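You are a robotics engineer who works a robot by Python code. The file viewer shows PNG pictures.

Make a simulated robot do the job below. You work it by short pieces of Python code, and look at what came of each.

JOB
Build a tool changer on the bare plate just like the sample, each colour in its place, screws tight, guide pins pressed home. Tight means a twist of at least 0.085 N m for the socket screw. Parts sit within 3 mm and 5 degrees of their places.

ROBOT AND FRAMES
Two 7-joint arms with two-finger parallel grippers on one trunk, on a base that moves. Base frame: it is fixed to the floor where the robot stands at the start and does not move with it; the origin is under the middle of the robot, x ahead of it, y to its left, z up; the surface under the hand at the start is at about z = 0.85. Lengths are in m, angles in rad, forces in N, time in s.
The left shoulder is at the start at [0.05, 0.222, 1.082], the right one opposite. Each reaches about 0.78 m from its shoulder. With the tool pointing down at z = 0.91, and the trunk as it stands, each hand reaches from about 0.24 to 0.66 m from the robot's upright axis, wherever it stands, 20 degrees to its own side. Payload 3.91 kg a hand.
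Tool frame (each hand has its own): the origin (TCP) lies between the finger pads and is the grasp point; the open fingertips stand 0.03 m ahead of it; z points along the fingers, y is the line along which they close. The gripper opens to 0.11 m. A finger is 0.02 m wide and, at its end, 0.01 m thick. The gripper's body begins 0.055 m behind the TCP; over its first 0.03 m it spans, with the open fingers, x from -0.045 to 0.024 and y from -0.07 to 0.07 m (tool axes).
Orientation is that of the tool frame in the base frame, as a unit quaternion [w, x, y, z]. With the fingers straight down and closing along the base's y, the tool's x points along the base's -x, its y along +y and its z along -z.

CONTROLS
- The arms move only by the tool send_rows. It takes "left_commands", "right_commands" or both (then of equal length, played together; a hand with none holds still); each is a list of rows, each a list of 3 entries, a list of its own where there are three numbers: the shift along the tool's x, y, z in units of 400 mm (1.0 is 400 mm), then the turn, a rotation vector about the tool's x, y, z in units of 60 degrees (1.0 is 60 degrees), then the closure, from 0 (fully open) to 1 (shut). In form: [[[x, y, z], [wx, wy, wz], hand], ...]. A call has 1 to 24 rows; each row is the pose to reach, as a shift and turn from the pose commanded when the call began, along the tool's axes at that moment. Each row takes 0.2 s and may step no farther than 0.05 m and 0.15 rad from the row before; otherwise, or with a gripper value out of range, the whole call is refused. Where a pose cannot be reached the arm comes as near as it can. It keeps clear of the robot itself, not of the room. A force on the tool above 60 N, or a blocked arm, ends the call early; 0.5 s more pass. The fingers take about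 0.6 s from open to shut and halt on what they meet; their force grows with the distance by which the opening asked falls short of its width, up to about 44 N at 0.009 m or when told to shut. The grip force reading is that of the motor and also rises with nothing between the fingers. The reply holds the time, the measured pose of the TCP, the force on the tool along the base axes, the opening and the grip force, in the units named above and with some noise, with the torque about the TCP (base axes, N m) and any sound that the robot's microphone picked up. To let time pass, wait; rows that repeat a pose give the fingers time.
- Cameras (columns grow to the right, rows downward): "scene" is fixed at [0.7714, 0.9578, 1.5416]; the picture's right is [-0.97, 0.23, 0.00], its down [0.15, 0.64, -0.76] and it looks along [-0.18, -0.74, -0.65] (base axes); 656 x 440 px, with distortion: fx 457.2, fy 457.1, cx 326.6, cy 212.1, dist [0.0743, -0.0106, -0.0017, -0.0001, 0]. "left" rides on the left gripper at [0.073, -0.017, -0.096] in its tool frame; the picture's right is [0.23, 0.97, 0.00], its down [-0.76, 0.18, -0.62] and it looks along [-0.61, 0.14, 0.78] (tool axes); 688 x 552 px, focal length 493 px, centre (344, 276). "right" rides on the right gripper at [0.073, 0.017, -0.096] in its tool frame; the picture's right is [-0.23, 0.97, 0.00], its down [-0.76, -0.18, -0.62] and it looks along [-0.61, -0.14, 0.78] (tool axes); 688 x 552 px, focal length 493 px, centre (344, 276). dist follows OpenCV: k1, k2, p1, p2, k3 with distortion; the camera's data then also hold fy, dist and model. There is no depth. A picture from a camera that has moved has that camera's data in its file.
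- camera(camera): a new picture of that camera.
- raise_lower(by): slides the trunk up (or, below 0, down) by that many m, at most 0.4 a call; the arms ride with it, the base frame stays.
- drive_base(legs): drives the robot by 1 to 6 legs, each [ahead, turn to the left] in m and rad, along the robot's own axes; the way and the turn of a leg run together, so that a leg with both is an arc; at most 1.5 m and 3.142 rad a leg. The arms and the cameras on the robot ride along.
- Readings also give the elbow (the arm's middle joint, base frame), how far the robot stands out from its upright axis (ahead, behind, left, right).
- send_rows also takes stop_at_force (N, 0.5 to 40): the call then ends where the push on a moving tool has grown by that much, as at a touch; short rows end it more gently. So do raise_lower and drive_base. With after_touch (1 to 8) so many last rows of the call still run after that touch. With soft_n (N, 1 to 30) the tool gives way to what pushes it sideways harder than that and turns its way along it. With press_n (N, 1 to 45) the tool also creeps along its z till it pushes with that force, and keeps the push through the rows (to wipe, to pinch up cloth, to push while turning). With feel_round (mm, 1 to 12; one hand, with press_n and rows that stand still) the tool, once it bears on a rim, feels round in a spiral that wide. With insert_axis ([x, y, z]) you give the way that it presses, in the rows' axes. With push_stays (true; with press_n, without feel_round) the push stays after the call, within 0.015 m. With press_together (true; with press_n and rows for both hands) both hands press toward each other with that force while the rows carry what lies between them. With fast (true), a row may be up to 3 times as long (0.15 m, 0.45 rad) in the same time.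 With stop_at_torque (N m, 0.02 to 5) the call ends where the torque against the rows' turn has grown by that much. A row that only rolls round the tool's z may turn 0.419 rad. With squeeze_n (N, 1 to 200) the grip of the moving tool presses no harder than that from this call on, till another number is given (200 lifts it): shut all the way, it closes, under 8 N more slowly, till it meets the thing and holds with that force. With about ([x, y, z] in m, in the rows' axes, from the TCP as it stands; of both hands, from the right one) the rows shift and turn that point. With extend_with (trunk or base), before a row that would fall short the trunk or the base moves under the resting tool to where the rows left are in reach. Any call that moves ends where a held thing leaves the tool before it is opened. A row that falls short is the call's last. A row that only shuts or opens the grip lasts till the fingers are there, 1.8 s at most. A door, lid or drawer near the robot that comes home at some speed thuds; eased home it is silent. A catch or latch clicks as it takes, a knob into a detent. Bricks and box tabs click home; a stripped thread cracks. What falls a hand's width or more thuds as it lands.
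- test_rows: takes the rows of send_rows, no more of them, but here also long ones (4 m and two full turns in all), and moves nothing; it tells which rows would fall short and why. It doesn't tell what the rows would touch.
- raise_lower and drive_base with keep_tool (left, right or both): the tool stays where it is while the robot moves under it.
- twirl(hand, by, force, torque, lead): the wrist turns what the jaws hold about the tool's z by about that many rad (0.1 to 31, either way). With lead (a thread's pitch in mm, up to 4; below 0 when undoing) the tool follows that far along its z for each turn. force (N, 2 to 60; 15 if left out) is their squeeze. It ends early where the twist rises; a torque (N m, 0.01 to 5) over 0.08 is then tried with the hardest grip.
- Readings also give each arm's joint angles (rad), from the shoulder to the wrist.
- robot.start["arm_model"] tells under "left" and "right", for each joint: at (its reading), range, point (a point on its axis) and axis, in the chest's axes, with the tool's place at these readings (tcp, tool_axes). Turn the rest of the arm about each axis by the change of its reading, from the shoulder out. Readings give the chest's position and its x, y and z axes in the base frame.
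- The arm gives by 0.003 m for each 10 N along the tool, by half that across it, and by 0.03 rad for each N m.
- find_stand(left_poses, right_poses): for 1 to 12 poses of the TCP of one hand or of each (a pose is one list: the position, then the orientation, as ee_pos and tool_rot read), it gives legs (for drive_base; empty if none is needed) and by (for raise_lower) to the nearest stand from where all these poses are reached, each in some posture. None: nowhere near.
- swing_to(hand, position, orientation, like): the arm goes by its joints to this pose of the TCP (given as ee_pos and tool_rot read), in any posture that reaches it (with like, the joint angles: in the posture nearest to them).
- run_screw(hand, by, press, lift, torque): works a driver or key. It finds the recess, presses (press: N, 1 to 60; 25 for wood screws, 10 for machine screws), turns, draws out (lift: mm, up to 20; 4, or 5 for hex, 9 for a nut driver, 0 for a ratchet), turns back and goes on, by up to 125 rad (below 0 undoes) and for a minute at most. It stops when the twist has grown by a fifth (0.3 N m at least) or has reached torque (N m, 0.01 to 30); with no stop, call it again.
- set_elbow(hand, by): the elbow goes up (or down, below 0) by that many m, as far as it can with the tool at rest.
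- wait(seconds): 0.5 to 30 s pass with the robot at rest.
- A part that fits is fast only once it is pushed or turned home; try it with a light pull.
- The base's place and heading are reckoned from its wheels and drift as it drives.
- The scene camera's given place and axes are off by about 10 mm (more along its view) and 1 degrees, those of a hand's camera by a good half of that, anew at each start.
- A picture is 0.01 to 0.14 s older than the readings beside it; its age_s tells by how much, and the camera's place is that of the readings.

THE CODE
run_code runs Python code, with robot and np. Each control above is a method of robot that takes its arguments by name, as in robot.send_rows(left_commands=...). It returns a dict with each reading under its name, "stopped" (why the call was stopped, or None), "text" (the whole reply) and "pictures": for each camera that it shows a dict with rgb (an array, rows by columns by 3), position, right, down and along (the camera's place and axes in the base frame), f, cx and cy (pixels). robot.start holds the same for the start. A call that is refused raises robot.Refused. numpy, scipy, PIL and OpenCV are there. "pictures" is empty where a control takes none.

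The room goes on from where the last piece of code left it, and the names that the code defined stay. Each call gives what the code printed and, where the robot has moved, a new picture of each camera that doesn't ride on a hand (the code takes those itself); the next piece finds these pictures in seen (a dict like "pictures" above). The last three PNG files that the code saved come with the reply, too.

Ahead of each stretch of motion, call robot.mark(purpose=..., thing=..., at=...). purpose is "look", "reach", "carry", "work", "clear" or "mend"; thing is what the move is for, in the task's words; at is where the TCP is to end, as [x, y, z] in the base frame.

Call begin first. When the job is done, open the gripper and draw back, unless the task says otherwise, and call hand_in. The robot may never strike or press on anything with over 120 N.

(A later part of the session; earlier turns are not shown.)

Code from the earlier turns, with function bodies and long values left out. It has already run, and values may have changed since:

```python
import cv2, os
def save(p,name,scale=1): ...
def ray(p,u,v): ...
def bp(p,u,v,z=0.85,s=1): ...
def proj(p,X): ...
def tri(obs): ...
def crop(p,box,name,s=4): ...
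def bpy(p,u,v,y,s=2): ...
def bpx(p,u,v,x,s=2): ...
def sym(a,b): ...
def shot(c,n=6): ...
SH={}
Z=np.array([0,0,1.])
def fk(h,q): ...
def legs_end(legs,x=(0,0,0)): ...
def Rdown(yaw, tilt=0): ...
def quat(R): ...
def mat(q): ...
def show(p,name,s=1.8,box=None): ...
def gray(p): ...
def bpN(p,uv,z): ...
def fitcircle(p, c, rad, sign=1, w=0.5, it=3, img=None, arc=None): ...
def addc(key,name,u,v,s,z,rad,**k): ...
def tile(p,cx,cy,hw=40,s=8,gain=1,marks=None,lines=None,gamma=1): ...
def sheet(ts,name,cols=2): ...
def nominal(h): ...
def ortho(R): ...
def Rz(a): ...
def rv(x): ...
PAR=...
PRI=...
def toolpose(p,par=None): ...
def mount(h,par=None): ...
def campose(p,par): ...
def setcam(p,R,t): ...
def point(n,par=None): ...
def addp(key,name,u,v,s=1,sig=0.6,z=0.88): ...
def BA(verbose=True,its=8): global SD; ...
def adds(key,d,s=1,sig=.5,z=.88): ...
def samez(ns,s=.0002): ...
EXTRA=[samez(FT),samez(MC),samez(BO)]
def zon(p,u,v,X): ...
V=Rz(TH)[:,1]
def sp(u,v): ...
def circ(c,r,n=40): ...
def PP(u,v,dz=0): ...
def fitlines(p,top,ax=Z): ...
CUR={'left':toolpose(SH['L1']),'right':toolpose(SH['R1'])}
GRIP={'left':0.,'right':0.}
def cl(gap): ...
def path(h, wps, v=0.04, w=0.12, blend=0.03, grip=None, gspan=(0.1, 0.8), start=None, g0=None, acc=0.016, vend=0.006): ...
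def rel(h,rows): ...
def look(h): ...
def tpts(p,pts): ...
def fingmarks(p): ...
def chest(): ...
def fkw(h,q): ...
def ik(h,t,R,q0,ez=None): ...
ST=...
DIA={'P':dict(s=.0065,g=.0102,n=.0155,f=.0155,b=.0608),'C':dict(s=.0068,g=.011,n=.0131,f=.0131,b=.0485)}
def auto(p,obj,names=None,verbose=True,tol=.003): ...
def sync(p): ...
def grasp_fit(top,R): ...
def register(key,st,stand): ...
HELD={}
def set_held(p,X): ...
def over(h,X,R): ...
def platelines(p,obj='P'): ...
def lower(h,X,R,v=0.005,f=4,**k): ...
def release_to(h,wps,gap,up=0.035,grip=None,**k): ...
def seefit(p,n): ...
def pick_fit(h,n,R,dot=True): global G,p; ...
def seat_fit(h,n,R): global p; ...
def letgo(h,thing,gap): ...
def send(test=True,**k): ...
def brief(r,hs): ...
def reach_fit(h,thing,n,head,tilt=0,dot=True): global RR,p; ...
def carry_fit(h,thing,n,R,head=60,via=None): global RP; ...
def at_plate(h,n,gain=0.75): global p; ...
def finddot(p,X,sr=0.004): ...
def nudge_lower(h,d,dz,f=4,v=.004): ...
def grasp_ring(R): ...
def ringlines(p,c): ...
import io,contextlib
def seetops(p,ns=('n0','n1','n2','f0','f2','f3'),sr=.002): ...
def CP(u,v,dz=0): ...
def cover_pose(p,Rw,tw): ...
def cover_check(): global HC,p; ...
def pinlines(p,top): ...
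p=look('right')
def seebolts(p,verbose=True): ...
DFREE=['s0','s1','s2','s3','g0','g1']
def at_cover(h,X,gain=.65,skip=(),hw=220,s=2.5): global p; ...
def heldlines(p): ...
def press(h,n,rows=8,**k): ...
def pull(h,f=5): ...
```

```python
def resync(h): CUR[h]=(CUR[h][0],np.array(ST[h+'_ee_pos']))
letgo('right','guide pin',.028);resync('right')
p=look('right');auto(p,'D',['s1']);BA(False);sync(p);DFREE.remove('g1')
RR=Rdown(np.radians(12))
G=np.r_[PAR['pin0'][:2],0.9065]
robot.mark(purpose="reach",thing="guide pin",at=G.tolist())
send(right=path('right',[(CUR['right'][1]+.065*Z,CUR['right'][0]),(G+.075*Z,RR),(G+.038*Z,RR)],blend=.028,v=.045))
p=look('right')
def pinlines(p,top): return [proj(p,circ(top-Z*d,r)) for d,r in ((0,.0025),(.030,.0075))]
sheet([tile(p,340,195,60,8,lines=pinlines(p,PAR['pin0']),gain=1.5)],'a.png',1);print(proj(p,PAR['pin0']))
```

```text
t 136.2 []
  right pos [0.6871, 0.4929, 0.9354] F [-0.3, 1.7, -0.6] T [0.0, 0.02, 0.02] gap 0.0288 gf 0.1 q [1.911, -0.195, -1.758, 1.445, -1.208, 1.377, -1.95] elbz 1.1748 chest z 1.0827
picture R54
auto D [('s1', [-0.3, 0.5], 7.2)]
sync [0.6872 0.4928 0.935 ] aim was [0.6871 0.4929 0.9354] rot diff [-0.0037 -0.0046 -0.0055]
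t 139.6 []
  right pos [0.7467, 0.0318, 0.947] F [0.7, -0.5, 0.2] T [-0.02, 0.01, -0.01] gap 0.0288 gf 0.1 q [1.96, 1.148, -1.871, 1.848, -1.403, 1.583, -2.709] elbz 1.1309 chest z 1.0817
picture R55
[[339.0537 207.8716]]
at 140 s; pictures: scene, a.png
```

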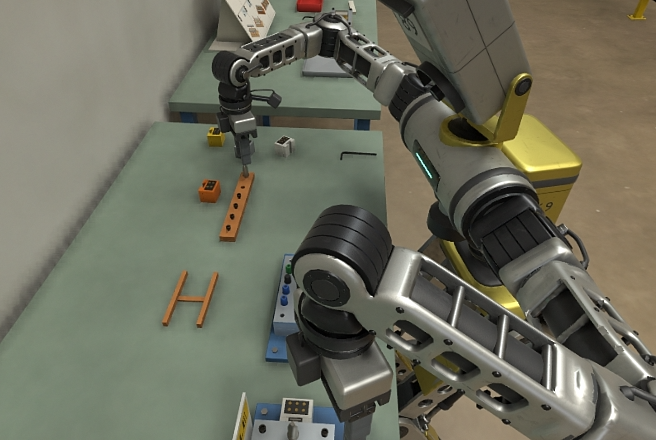

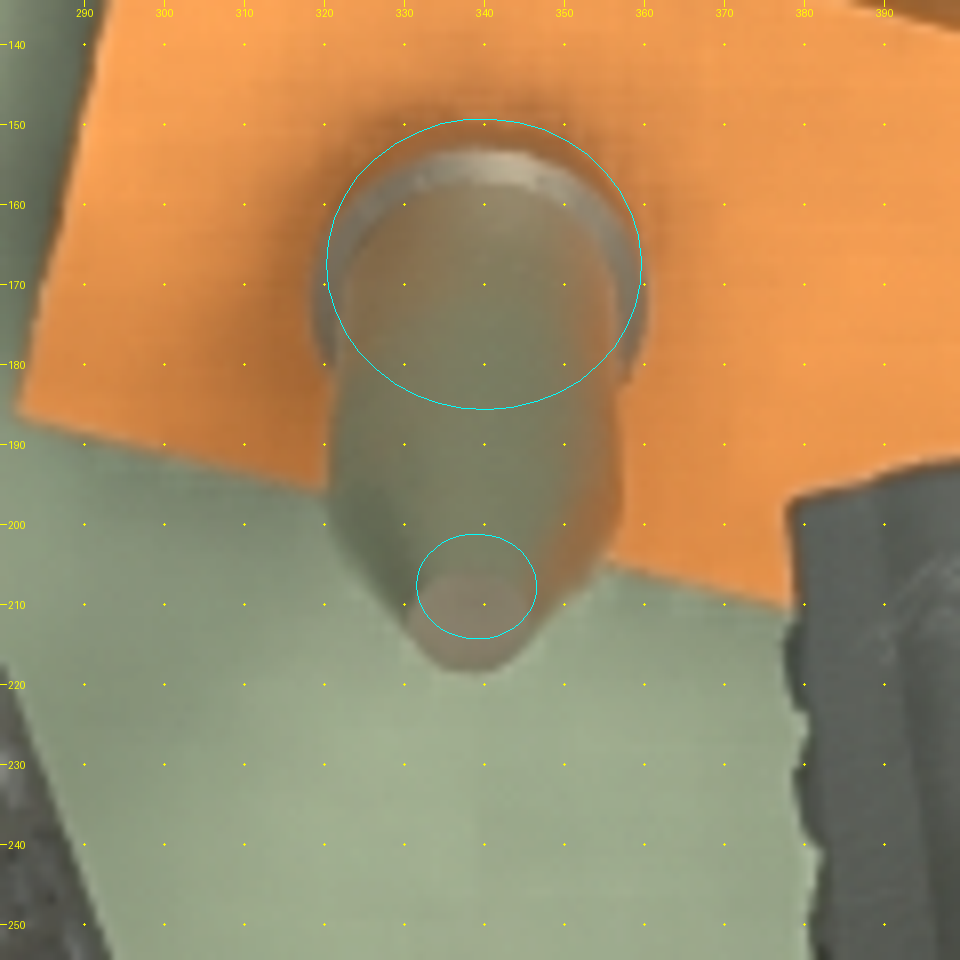

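```python
adds(p['key'],dict(pin0=(338.5,212)));EXTRA.append(samez(['pin0','pin1']));BA(False);sync(p)
G=np.r_[PAR['pin0'][:2],0.9065]
r=send(right=path('right',[(G,RR)],v=.018)+[(G,RR,1.)],squeeze_n=44)
p=look('right')
def match(ref,u,v,p,hw=11,sr=14):
    # where the patch at (u,v) of picture ref lies in p
    s=5;A=cv2.resize(cv2.getRectSubPix(ref['rgb'],(2*hw+1,2*hw+1),(u,v)),None,fx=s,fy=s,interpolation=cv2.INTER_CUBIC)
    B=cv2.resize(cv2.getRectSubPix(p['rgb'],(2*(hw+sr)+1,)*2,(u,v)),None,fx=s,fy=s,interpolation=cv2.INTER_CUBIC)
    m=cv2.matchTemplate(B,A,cv2.TM_CCOEFF_NORMED);_,sc,_,l=cv2.minMaxLoc(m);return u+l[0]/s-sr,v+l[1]/s-sr,sc
u,v,sc=match(SH['R50'],335,287.5,p,9);print(u,v,sc)
sheet([tile(p,340,260,70,6,marks=[(u,v)],gain=2)],'b.png',1)
assert sc>.75 and r['right_finger_gap']>.01
set_held(p,bp(p,u,v,PAR['pin0'][2])-0.050*Z)
RP=Rz(np.radians(20))@RR
A=over('right',point('Pg0')+0.014*Z,RP)
robot.mark(purpose="carry",thing="guide pin",at=(A-0.026*Z).tolist())
send(right=path('right',[(CUR['right'][1]+[0,0,.08],RR),(A+[0,0,.025],RP),(A,RP)],blend=.035,v=.045))
at_cover('right',point('Pg0'),skip=['g0'])
```

```text
sync [0.7456 0.0322 0.9463] aim was [0.7464 0.0329 0.9445] rot diff [0.0007 0.0008 0.0001]
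t 141.1 []
  right pos [0.7475, 0.0319, 0.9071] F [0.1, -0.1, -1.1] T [-0.04, 0.03, 0.02] gap 0.0114 gf 44.5 q [1.878, 1.152, -1.895, 1.862, -1.463, 1.494, -2.7] elbz 1.1166 chest z 1.0817
picture R56
334.6 282.5 0.8913114666938782
held point in tool [-0.      0.0001  0.0562]
t 144.1 []
  right pos [0.6526, 0.3826, 0.9653] F [-0.5, 0.1, -0.7] T [0.01, 0.0, 0.05] gap 0.0114 gf 44.3 q [1.988, 0.19, -1.7, 1.92, -1.197, 1.395, -2.066] elbz 1.1978 chest z 1.0822
picture R57
auto D [('s0', [-0.3, 0.8], 7.2), ('s1', [-0.5, 0.7], 7.1), ('s3', [-0.6, 0.9], 7.0)]
R57 [('bolt2', -0.1, 0.9)]
sync [0.6527 0.3819 0.9658] aim was [0.654  0.3816 0.9654] rot diff [-0.0009 -0.0004  0.001 ]
offset [-0.0012  0.0002  0.0144]
at 144 s; pictures: scene, b.png, a.png
```

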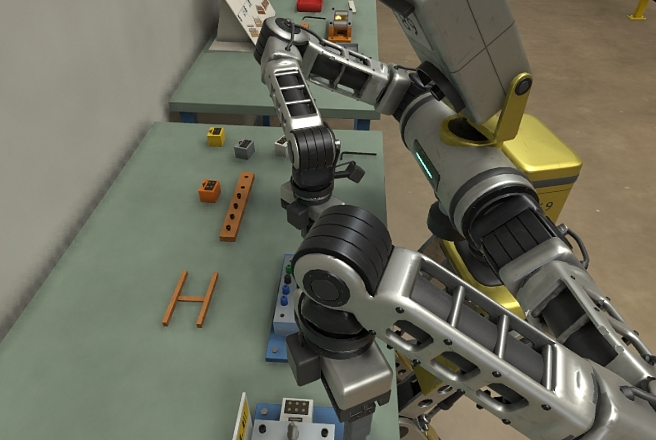

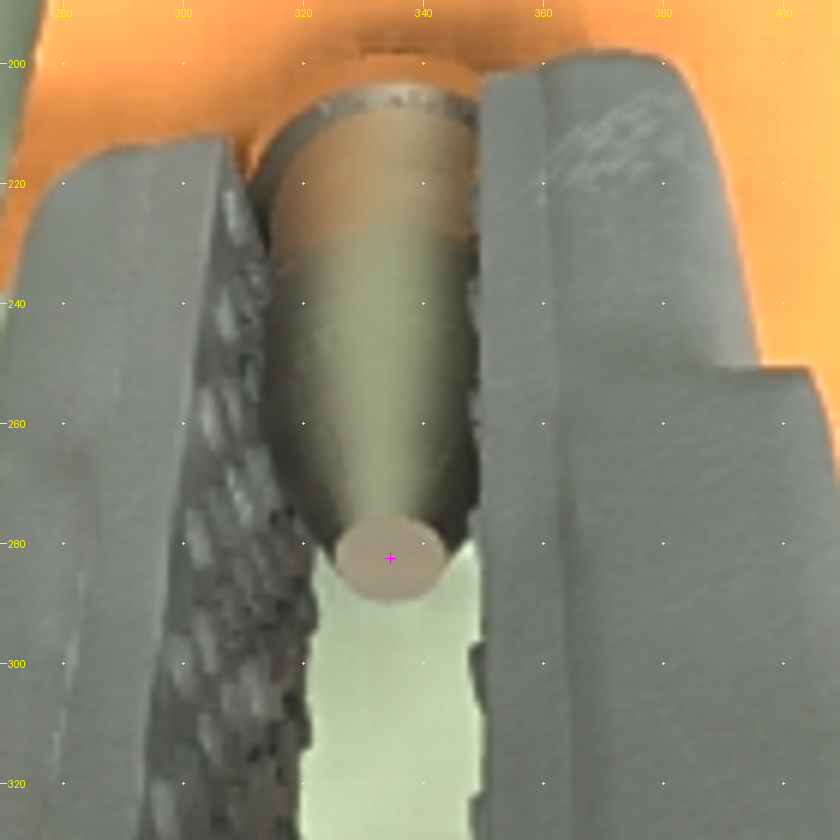

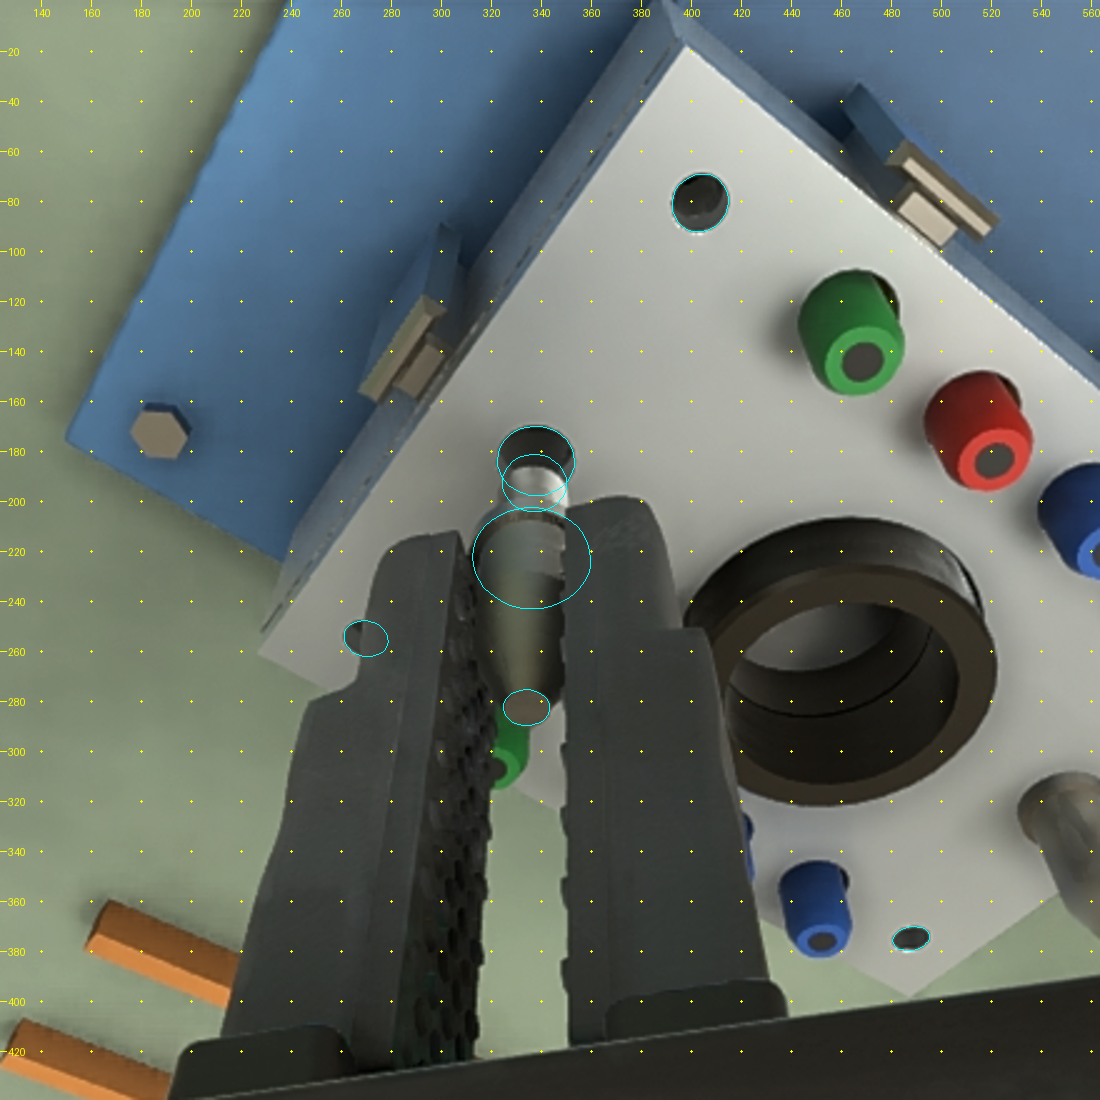

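```python
lower('right',point('Pg0')+.0001*V-0.012*Z,RP,v=.004,f=5)
at_cover('right',point('Pg0'),skip=['g0'],hw=150,s=3.5)
R,t=toolpose(p)
if (t+R@HELD['right']-point('Pg0'))[2]<-0.002:
    robot.mark(purpose="work",thing="guide pin",at=(CUR['right'][1]-.008*Z).tolist())
    r=press('right',32)
    at_cover('right',point('Pg0'),skip=['g0'],hw=110,s=5)
    u,v,sc=match(SH['R53'],334.3,294.8,p,9);print(u,v,sc,'pin top over plate',zon(p,u,v,point('Pg0'))-PAR['P'][2])
    if 'snap' in r['text']: pull('right')
```

```text
t 146.0 ["stopped in row 7 (right hand): the force on the tool changed by as much as was asked; the commanded pose now lies on the row's line, as far along as the tool got"]
  right pos [0.6537, 0.3824, 0.9492] F [-0.1, 0.4, -1.5] T [0.04, 0.04, 0.02] gap 0.0114 gf 44.1 q [1.958, 0.185, -1.726, 1.927, -1.236, 1.372, -2.059] elbz 1.1887 chest z 1.0822
target [0.654  0.3818 0.9394]
picture R58
auto D [('s0', [-0.4, 0.1], 7.2), ('s1', [-0.2, -0.4], 7.1)]
R58 [('bolt2', -0.7, 0.1)]
sync [0.6542 0.3821 0.9497] aim was [0.6537 0.3824 0.9492] rot diff [-0.0014  0.0005  0.0005]
offset [ 0.0002  0.0004 -0.0017]
at 146 s; pictures: scene, a.png
```

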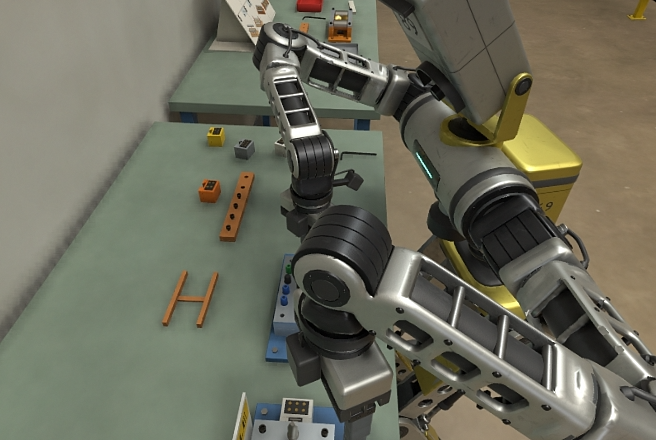

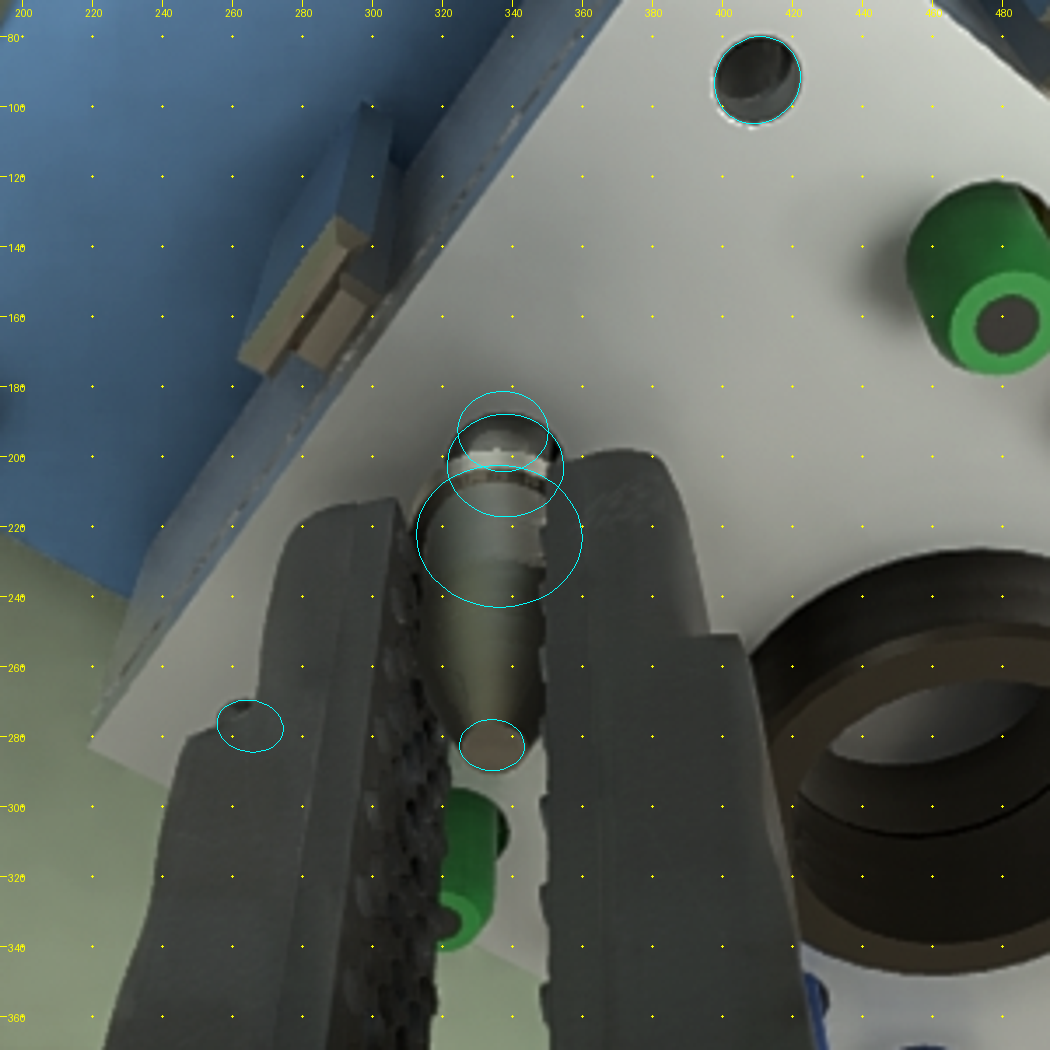

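```python
robot.mark(purpose="work",thing="guide pin",at=(CUR['right'][1]-.010*Z).tolist())
R,t=CUR['right']
r=send(right=[(t+[-.00015,-.0003,0],R,1.)]*8,press_n=32,test=False)
at_cover('right',point('Pg0'),skip=['g0'],hw=110,s=5)
u,v,sc=match(SH['R53'],334.3,294.8,p,9);print(u,v,sc,'pin top over plate',zon(p,u,v,point('Pg0'))-PAR['P'][2])
if 'snap' in r['text']: pull('right')
```

```text
t 147.9 ['heard: snap']
  right pos [0.6552, 0.3829, 0.9379] F [-3.9, -3.6, 28.0] T [-0.15, 0.06, 0.02] gap 0.0114 gf 44.2 q [1.934, 0.182, -1.747, 1.934, -1.272, 1.349, -2.049] elbz 1.1821 chest z 1.0818
picture R59
auto D [('s0', [1.1, 0.7], 7.3)]
R59 [('bolt2', 1.3, 0.5)]
sync [0.6544 0.3821 0.9373] aim was [0.6552 0.3829 0.9379] rot diff [ 0.0018 -0.0044  0.002 ]
offset [ 0.0007  0.0005 -0.0141]
333.90000000000003 287.40000000000003 0.9867668151855469 pin top over plate 0.03851001725771208
t 149.2 []
  right pos [0.6555, 0.3829, 0.9379] F [-1.4, 0.3, -6.1] T [0.12, 0.0, 0.02] gap 0.0113 gf 43.8 q [1.932, 0.183, -1.744, 1.934, -1.265, 1.354, -2.051] elbz 1.1823 chest z 1.083
at 149 s; pictures: scene, a.png
```

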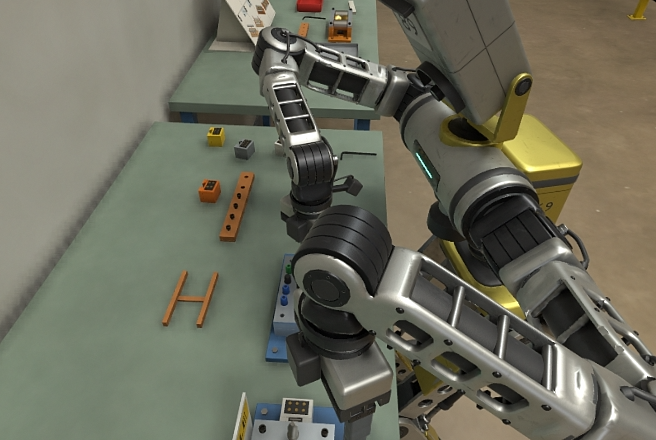

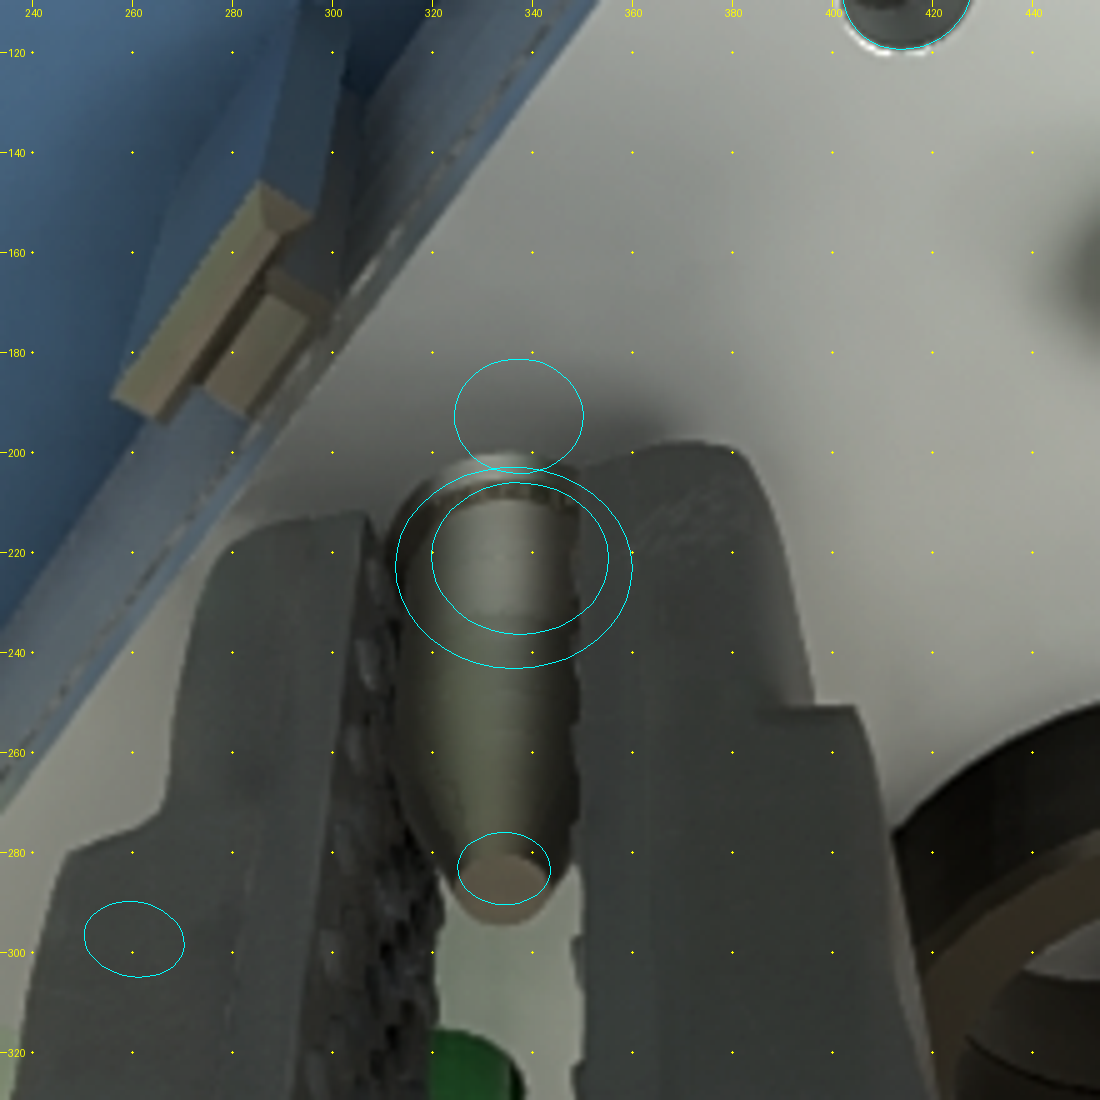

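```python
letgo('right','guide pin',.028);resync('right');DFREE.remove('g0')
CUR['right']=(RP,CUR['right'][1]+.002*Z)
adds('R1',dict(rk0=(36+200,104+400),rk1=(1204+200,137+400),rk3=(1199+200,288+400)),4,z=.866)
adds('R0',dict(rk0=(521.5,340.3)));adds('S0',dict(rk3=(219,235.6),rk1=(235,236.4)));adds('R55',dict(rk2=(281.3,186.2)),z=.866)
EXTRA.append(samez(['rk0','rk1','rk2','rk3']))
BA(False);print(PAR['rk0'],PAR['sc3'],PAR['g1'][2]-.032)
RR=Rdown(np.radians(35))
G=np.r_[PAR['sc3'][:2],0.898]
robot.mark(purpose="reach",thing="socket screw",at=G.tolist())
send(right=path('right',[(CUR['right'][1]+.06*Z,CUR['right'][0]),(G+.07*Z,RR),(G+.022*Z,RR)],blend=.028,v=.045,grip=cl(.024),gspan=(.5,.8)))
p=look('right')
def screwlines(p,top): return [proj(p,circ(top-Z*d,r)) for d,r in ((0,.005),(.006,.005))]
sheet([tile(p,340,195,40,8,lines=screwlines(p,PAR['sc3']),gain=2),tile(p,*proj(p,PAR['sc2'])[0],40,8,lines=screwlines(p,PAR['sc2']),gain=2)],'a.png');print(proj(p,np.array([PAR[n] for n in ['sc3','sc2','sc1','rk1','rk3']])));show(p,'b.png',1.6)
```

```text
t 150.2 []
  right pos [0.6556, 0.3829, 0.9382] F [-0.8, 0.8, 0.1] T [0.0, -0.01, -0.03] gap 0.0284 gf 0.0 q [1.932, 0.182, -1.742, 1.934, -1.269, 1.354, -2.049] elbz 1.1823 chest z 1.0833
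[0.7254 0.0193 0.8637] [0.8016 0.2147 0.8733] 0.8509485062180159
t 152.6 []
  right pos [0.8012, 0.2133, 0.9183] F [-0.2, -0.1, -0.8] T [-0.01, 0.0, -0.01] gap 0.0255 gf 0.1 q [1.808, 0.592, -1.805, 1.656, -1.386, 1.456, -2.763] elbz 1.1382 chest z 1.0832
picture R60
[[338.8399 211.5815]
 [246.1711 146.5539]
 [134.7402  69.0269]
 [412.9818 196.9677]
 [353.359  256.2254]]
at 153 s; pictures: scene, a.png, b.png
```

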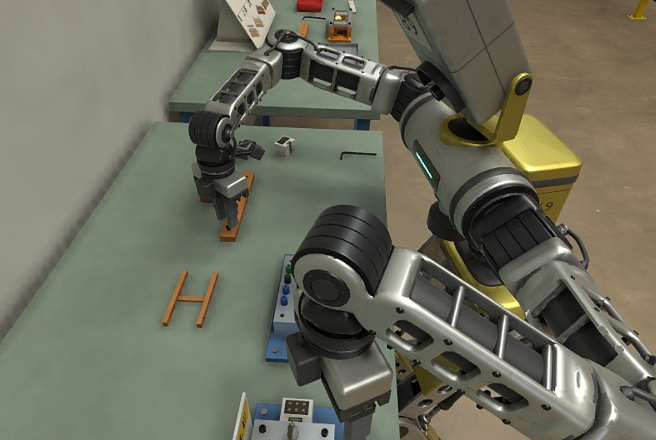

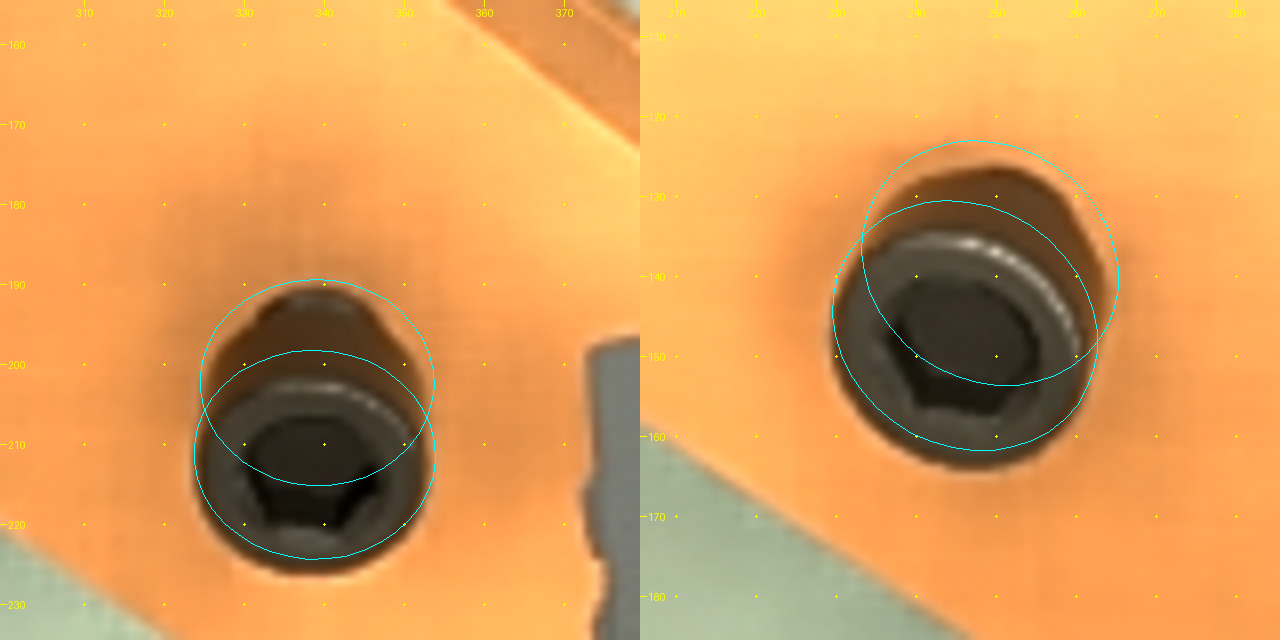

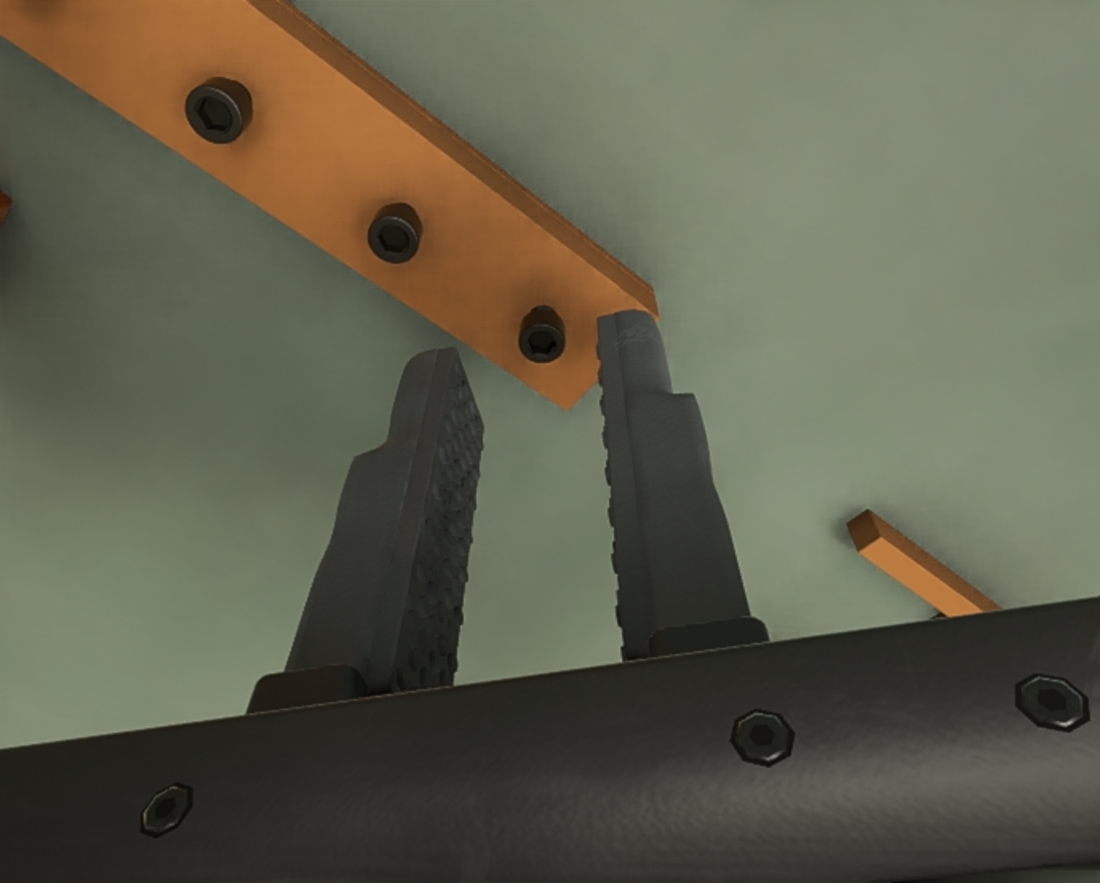

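```python
adds(p['key'],dict(sc3=(338.5,213.8),sc2=(245.7,149.3)));adds(p['key'],dict(sc1=(214,115),rk3=(566.5,411)),1.6)
BA(False);sync(p)
def pick_screw(n):
    global G,p
    G=np.r_[PAR[n][:2],PAR[n][2]+.0232]
    r=send(right=path('right',[(G,RR)],v=.012)+[(G,RR,1.)],squeeze_n=30)
    assert .007<r['right_finger_gap']<.011
    p=look('right')
pick_screw('sc3')
sheet([tile(p,337,235,40,8,lines=screwlines(p,PAR['sc3']),gain=3),tile(p,*proj(p,PAR['sc2'])[0],40,8,lines=screwlines(p,PAR['sc2']),gain=2),tile(p,*proj(p,PAR['sc1'])[0],40,8,lines=screwlines(p,PAR['sc1']),gain=2)],'a.png')
```

```text
sync [0.8007 0.2138 0.9178] aim was [0.8016 0.2147 0.92  ] rot diff [-0.0021 -0.0017  0.0048]
t 154.1 []
  right pos [0.8017, 0.2136, 0.8984] F [0.1, 0.6, 0.5] T [0.03, -0.04, -0.03] gap 0.0084 gf 30.7 q [1.768, 0.586, -1.82, 1.655, -1.419, 1.419, -2.758] elbz 1.1292 chest z 1.0832
picture R61
at 154 s; pictures: scene, a.png
```

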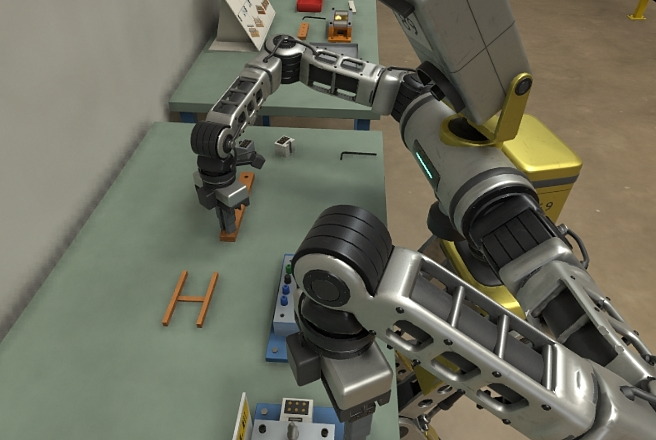

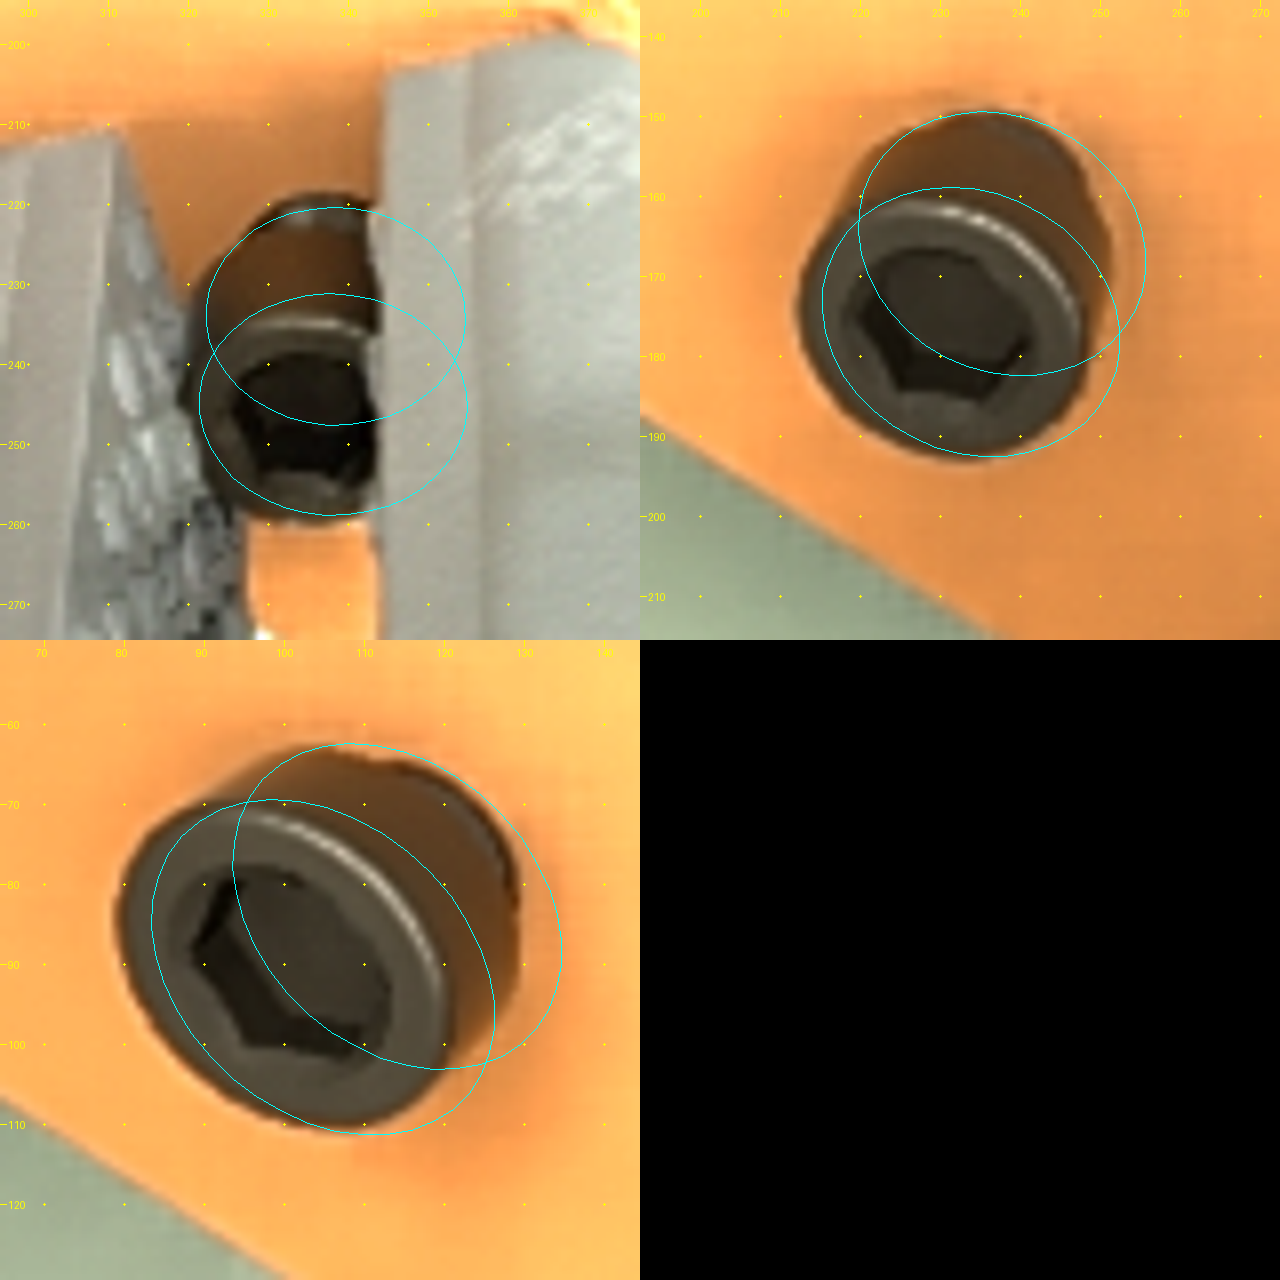

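```python
adds(p['key'],dict(sc2=(229.8,176.3),sc1=(100.7,90)));BA(False)
set_held(p,bp(p,335,247,PAR['sc3'][2])-0.022*Z)
def heldlines(p):
    R,t=toolpose(p);c=t+R@HELD[p['cam']];return [proj(p,circ(c+d*Z,r)) for d,r in ((.022,.005),(0,.003))]
def carry_screw(n,head=55,zc=.99):
    global RP
    RP=Rdown(np.radians(head));A=over('right',point('P'+n)+0.013*Z,RP)
    robot.mark(purpose="carry",thing="socket screw",at=(A-0.013*Z).tolist())
    send(right=path('right',[(np.r_[CUR['right'][1][:2],zc-.01],RR),(np.r_[A[:2],zc],RP),(A,RP)],blend=.03,v=.045))
    at_cover('right',point('P'+n),skip=[n])
    sheet([tile(p,337,215,50,8,lines=heldlines(p)+[proj(p,circ(point('D'+n),.00355))],gain=1.6)],'b.png',1)
carry_screw('s3',50)
```

```text
held point in tool [-0.0007 -0.0002  0.0462]
t 156.8 []
  right pos [0.7289, 0.483, 0.955] F [0.6, -0.3, -0.2] T [-0.03, -0.04, 0.02] gap 0.0083 gf 30.0 q [1.855, -0.175, -1.686, 1.293, -1.253, 1.497, -2.609] elbz 1.1622 chest z 1.0835
picture R62
auto D [('s1', [0.2, -0.8], 7.2)]
sync [0.7289 0.4841 0.955 ] aim was [0.7284 0.484  0.9543] rot diff [-0.0012  0.0022 -0.0027]
offset [ 0.0004 -0.      0.0136]
at 157 s; pictures: scene, a.png, b.png
```

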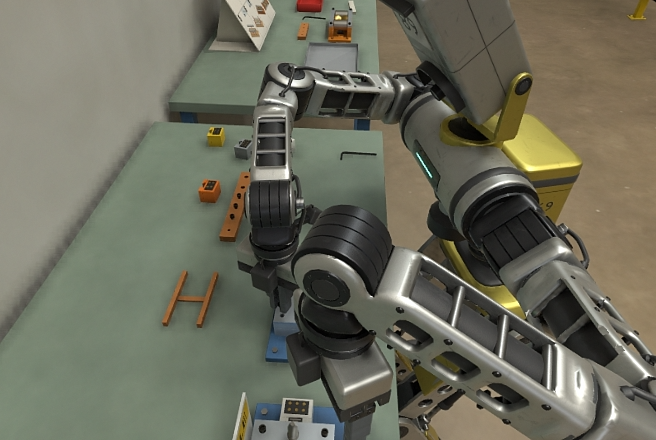

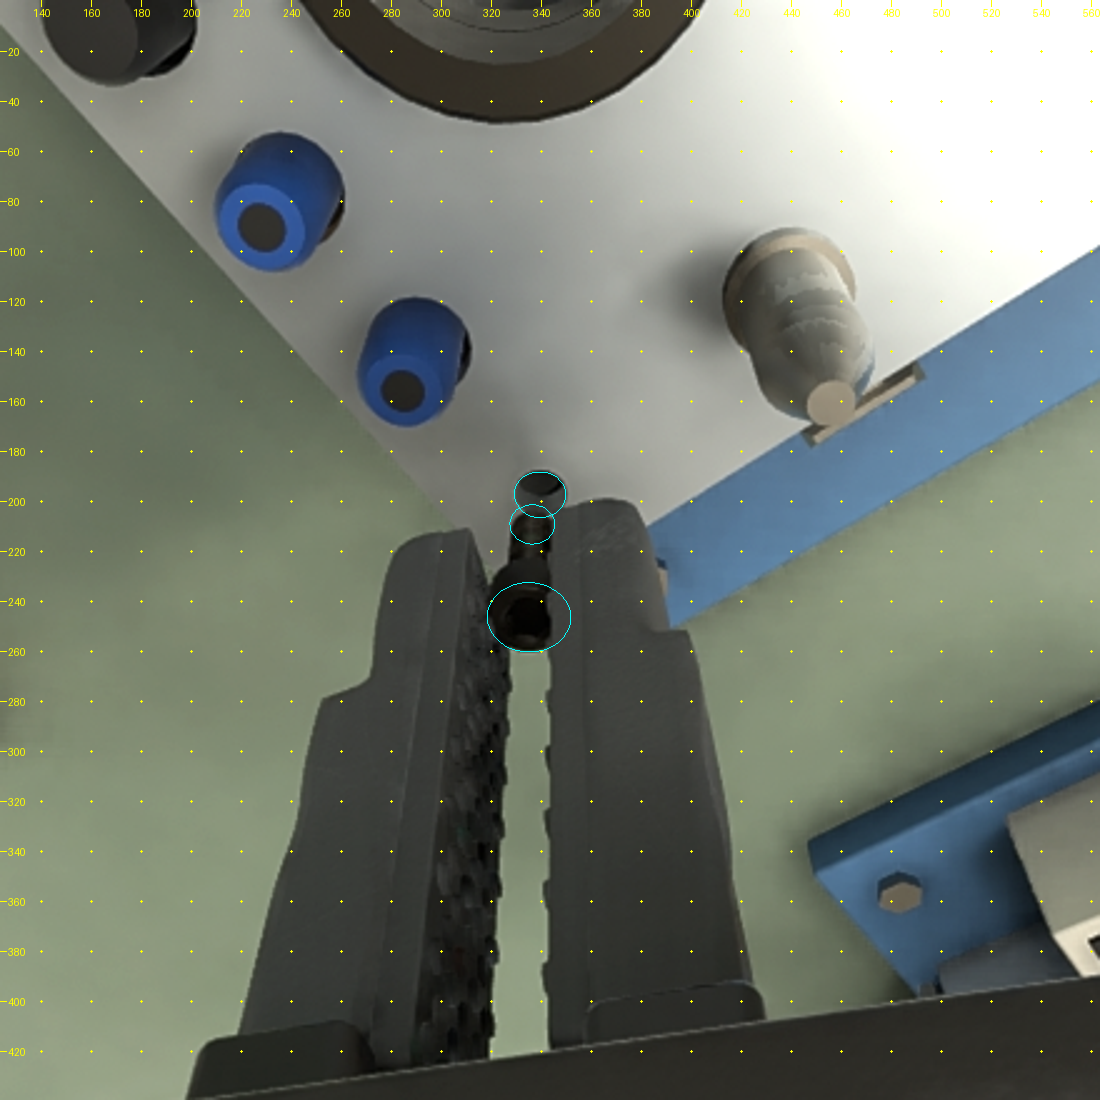

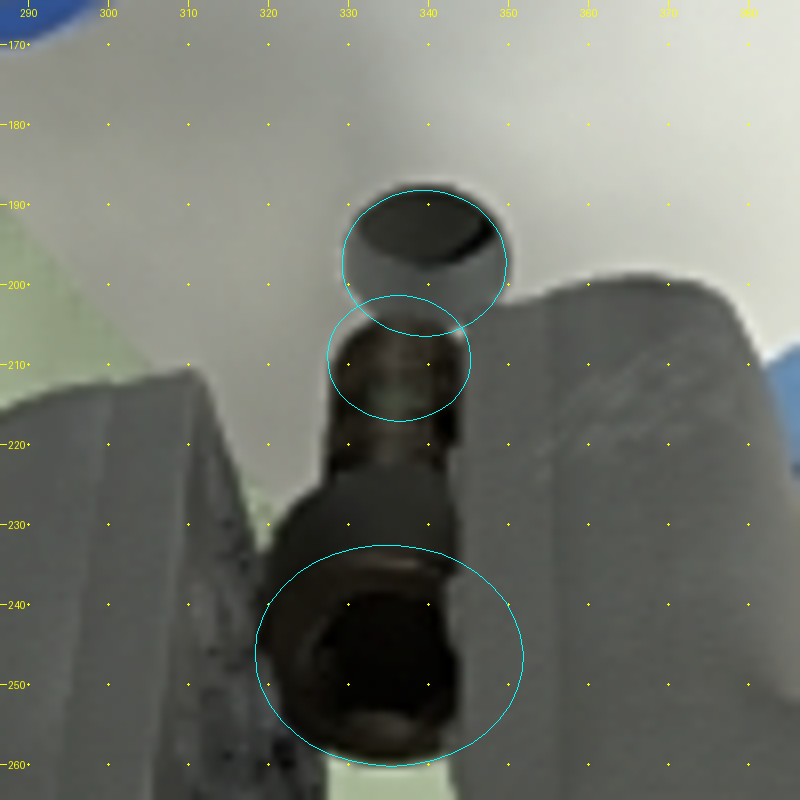

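```python
for n in ['n0','n1','n2','f0','f2','f3','g0','g1']:
    hz=.038 if n[0]=='g' else .02;sg=[.0002,.0002,.0004] if n[0]=='g' else [.0006,.0006,.0002]
    PAR['W'+n]=point('P'+n)+hz*Z;PRI['W'+n]=(PAR['W'+n].copy(),[.002,.002,.002])
    EXTRA.append(((lambda par,n=n,hz=hz,sg=sg:(par['W'+n]-point('P'+n,par)-hz*Z)/sg),{'W'+n,'P'}))
def seetops(p,ns=('n0','n1','n2','f0','f2','f3'),sr=.002):
    got=[]
    for n in ns:
        if (PAR['W'+n]-p['position'])@p['along']<.04: continue
        u,v=proj(p,PAR['W'+n])[0]
        if not(15<u<672 and 15<v<420): continue
        try:
            with contextlib.redirect_stdout(io.StringIO()): X=finddot(p,PAR['W'+n],sr)
            addp(p['key'],'W'+n,*proj(p,X)[0],1,.4);got.append((n,np.round((X-PAR['W'+n])[:2]*1e3,1).tolist()))
        except (AssertionError,TypeError): pass
    print('tops',got);return got
for k in ['R48','R51','R57','R58','R59','R62']: seetops(SH[k])
adds('R62',dict(Ds3=(339.6,196.6),Wg1=(455.8,160.8)))
BA();print(PAR['D']-PAR['P'],PAR['Wg1']-point('Pg1'))
def at_cover(h,X,gain=.65,skip=(),hw=220,s=2.5):
    global p
    p=look(h);got=auto(p,'D',[k for k in DFREE if k not in skip]) if [k for k in DFREE if k not in skip] else []
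    got=got+seebolts(p)+seetops(p);BA(False);sync(p)
    CUR[h]=(CUR[h][0],p['aim'][1]+gain*(CUR[h][1]-p['aim'][1]))
    sheet([tile(p,344,220,hw,s,lines=[proj(p,circ(point('D'+n),DIA['D'][n[0]]/2)) for n in DFREE]+heldlines(p),gain=1.2)],'a.png',1)
    R,t=toolpose(p);print('offset',t+R@HELD[h]-X);return got
CUR['right']=(RP,p['aim'][1]+.7*(toolpose(p)[1]-p['aim'][1]))
def hole(n): return np.r_[(.7*point('P'+n)+.3*point('D'+n))[:2],PAR['P'][2]]
lower('right',hole('s3')-0.004*Z,RP,v=.003,f=3)
at_cover('right',point('Ps3'),skip=['s3'],hw=70,s=7)
```

```text
tops [('n0', [0.1, -0.2]), ('n1', [-0.1, -0.2]), ('n2', [-0.1, -0.2]), ('f0', [0.5, -0.0]), ('f3', [-0.1, -0.1])]
tops [('n2', [-0.1, -0.1]), ('f0', [0.1, 0.4]), ('f2', [-0.5, 0.3]), ('f3', [-0.5, -0.1])]
tops [('n0', [0.1, -0.2]), ('n1', [-0.2, -0.2]), ('n2', [-0.1, -0.2]), ('f3', [-0.3, -0.1])]
tops [('n0', [0.0, -0.2]), ('n1', [-0.2, -0.2]), ('n2', [-0.1, -0.2]), ('f3', [-0.1, -0.1])]
tops [('n0', [0.1, -0.1]), ('n1', [-0.2, -0.2]), ('n2', [-0.1, -0.2]), ('f0', [0.4, -0.2])]
tops [('f2', [-0.5, 0.2]), ('f3', [-0.6, -0.2])]
res {'R57': 0.23, 'R58': 0.2, 'R59': 0.22, 'R60': 0.29, 'R61': 0.36, 'R62': 0.26} fing 0.57 bad []
mleft [-3.8 -0.6  8.7 -3.1 -2.1  2.6] +- [0.2 0.1 0.4 0.8 1.  0.8]
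mright [ 7.6  5.2 -1.7  3.4 11.9  3.3] +- [0.2 0.1 0.4 0.5 0.6 0.7]
fing [ 9.8 30.1  0.7] +- [0.1 0.4 0.1]
P [ 670.8  437.2  895.1 -294.2] +- [0.2 0.1 0.4 0.7]
[-0.0003  0.0006  0.006   0.0001] [0.0001 0.     0.0381]
t 158.5 []
  right pos [0.7285, 0.484, 0.9386] F [-0.6, 0.2, 0.1] T [-0.01, 0.01, 0.0] gap 0.0083 gf 30.0 q [1.827, -0.175, -1.709, 1.307, -1.276, 1.468, -2.599] elbz 1.1529 chest z 1.0835
target [0.7283 0.4842 0.9373]
picture R63
auto D [('s1', [-0.5, -0.6], 7.3)]
tops [('f2', [-0.5, -0.4]), ('f3', [-0.5, -0.4])]
sync [0.7285 0.4844 0.9379] aim was [0.7283 0.4842 0.9373] rot diff [-0.0027  0.0034 -0.0012]
offset [-0.      0.0002 -0.0034]
at 159 s; pictures: scene, a.png
```

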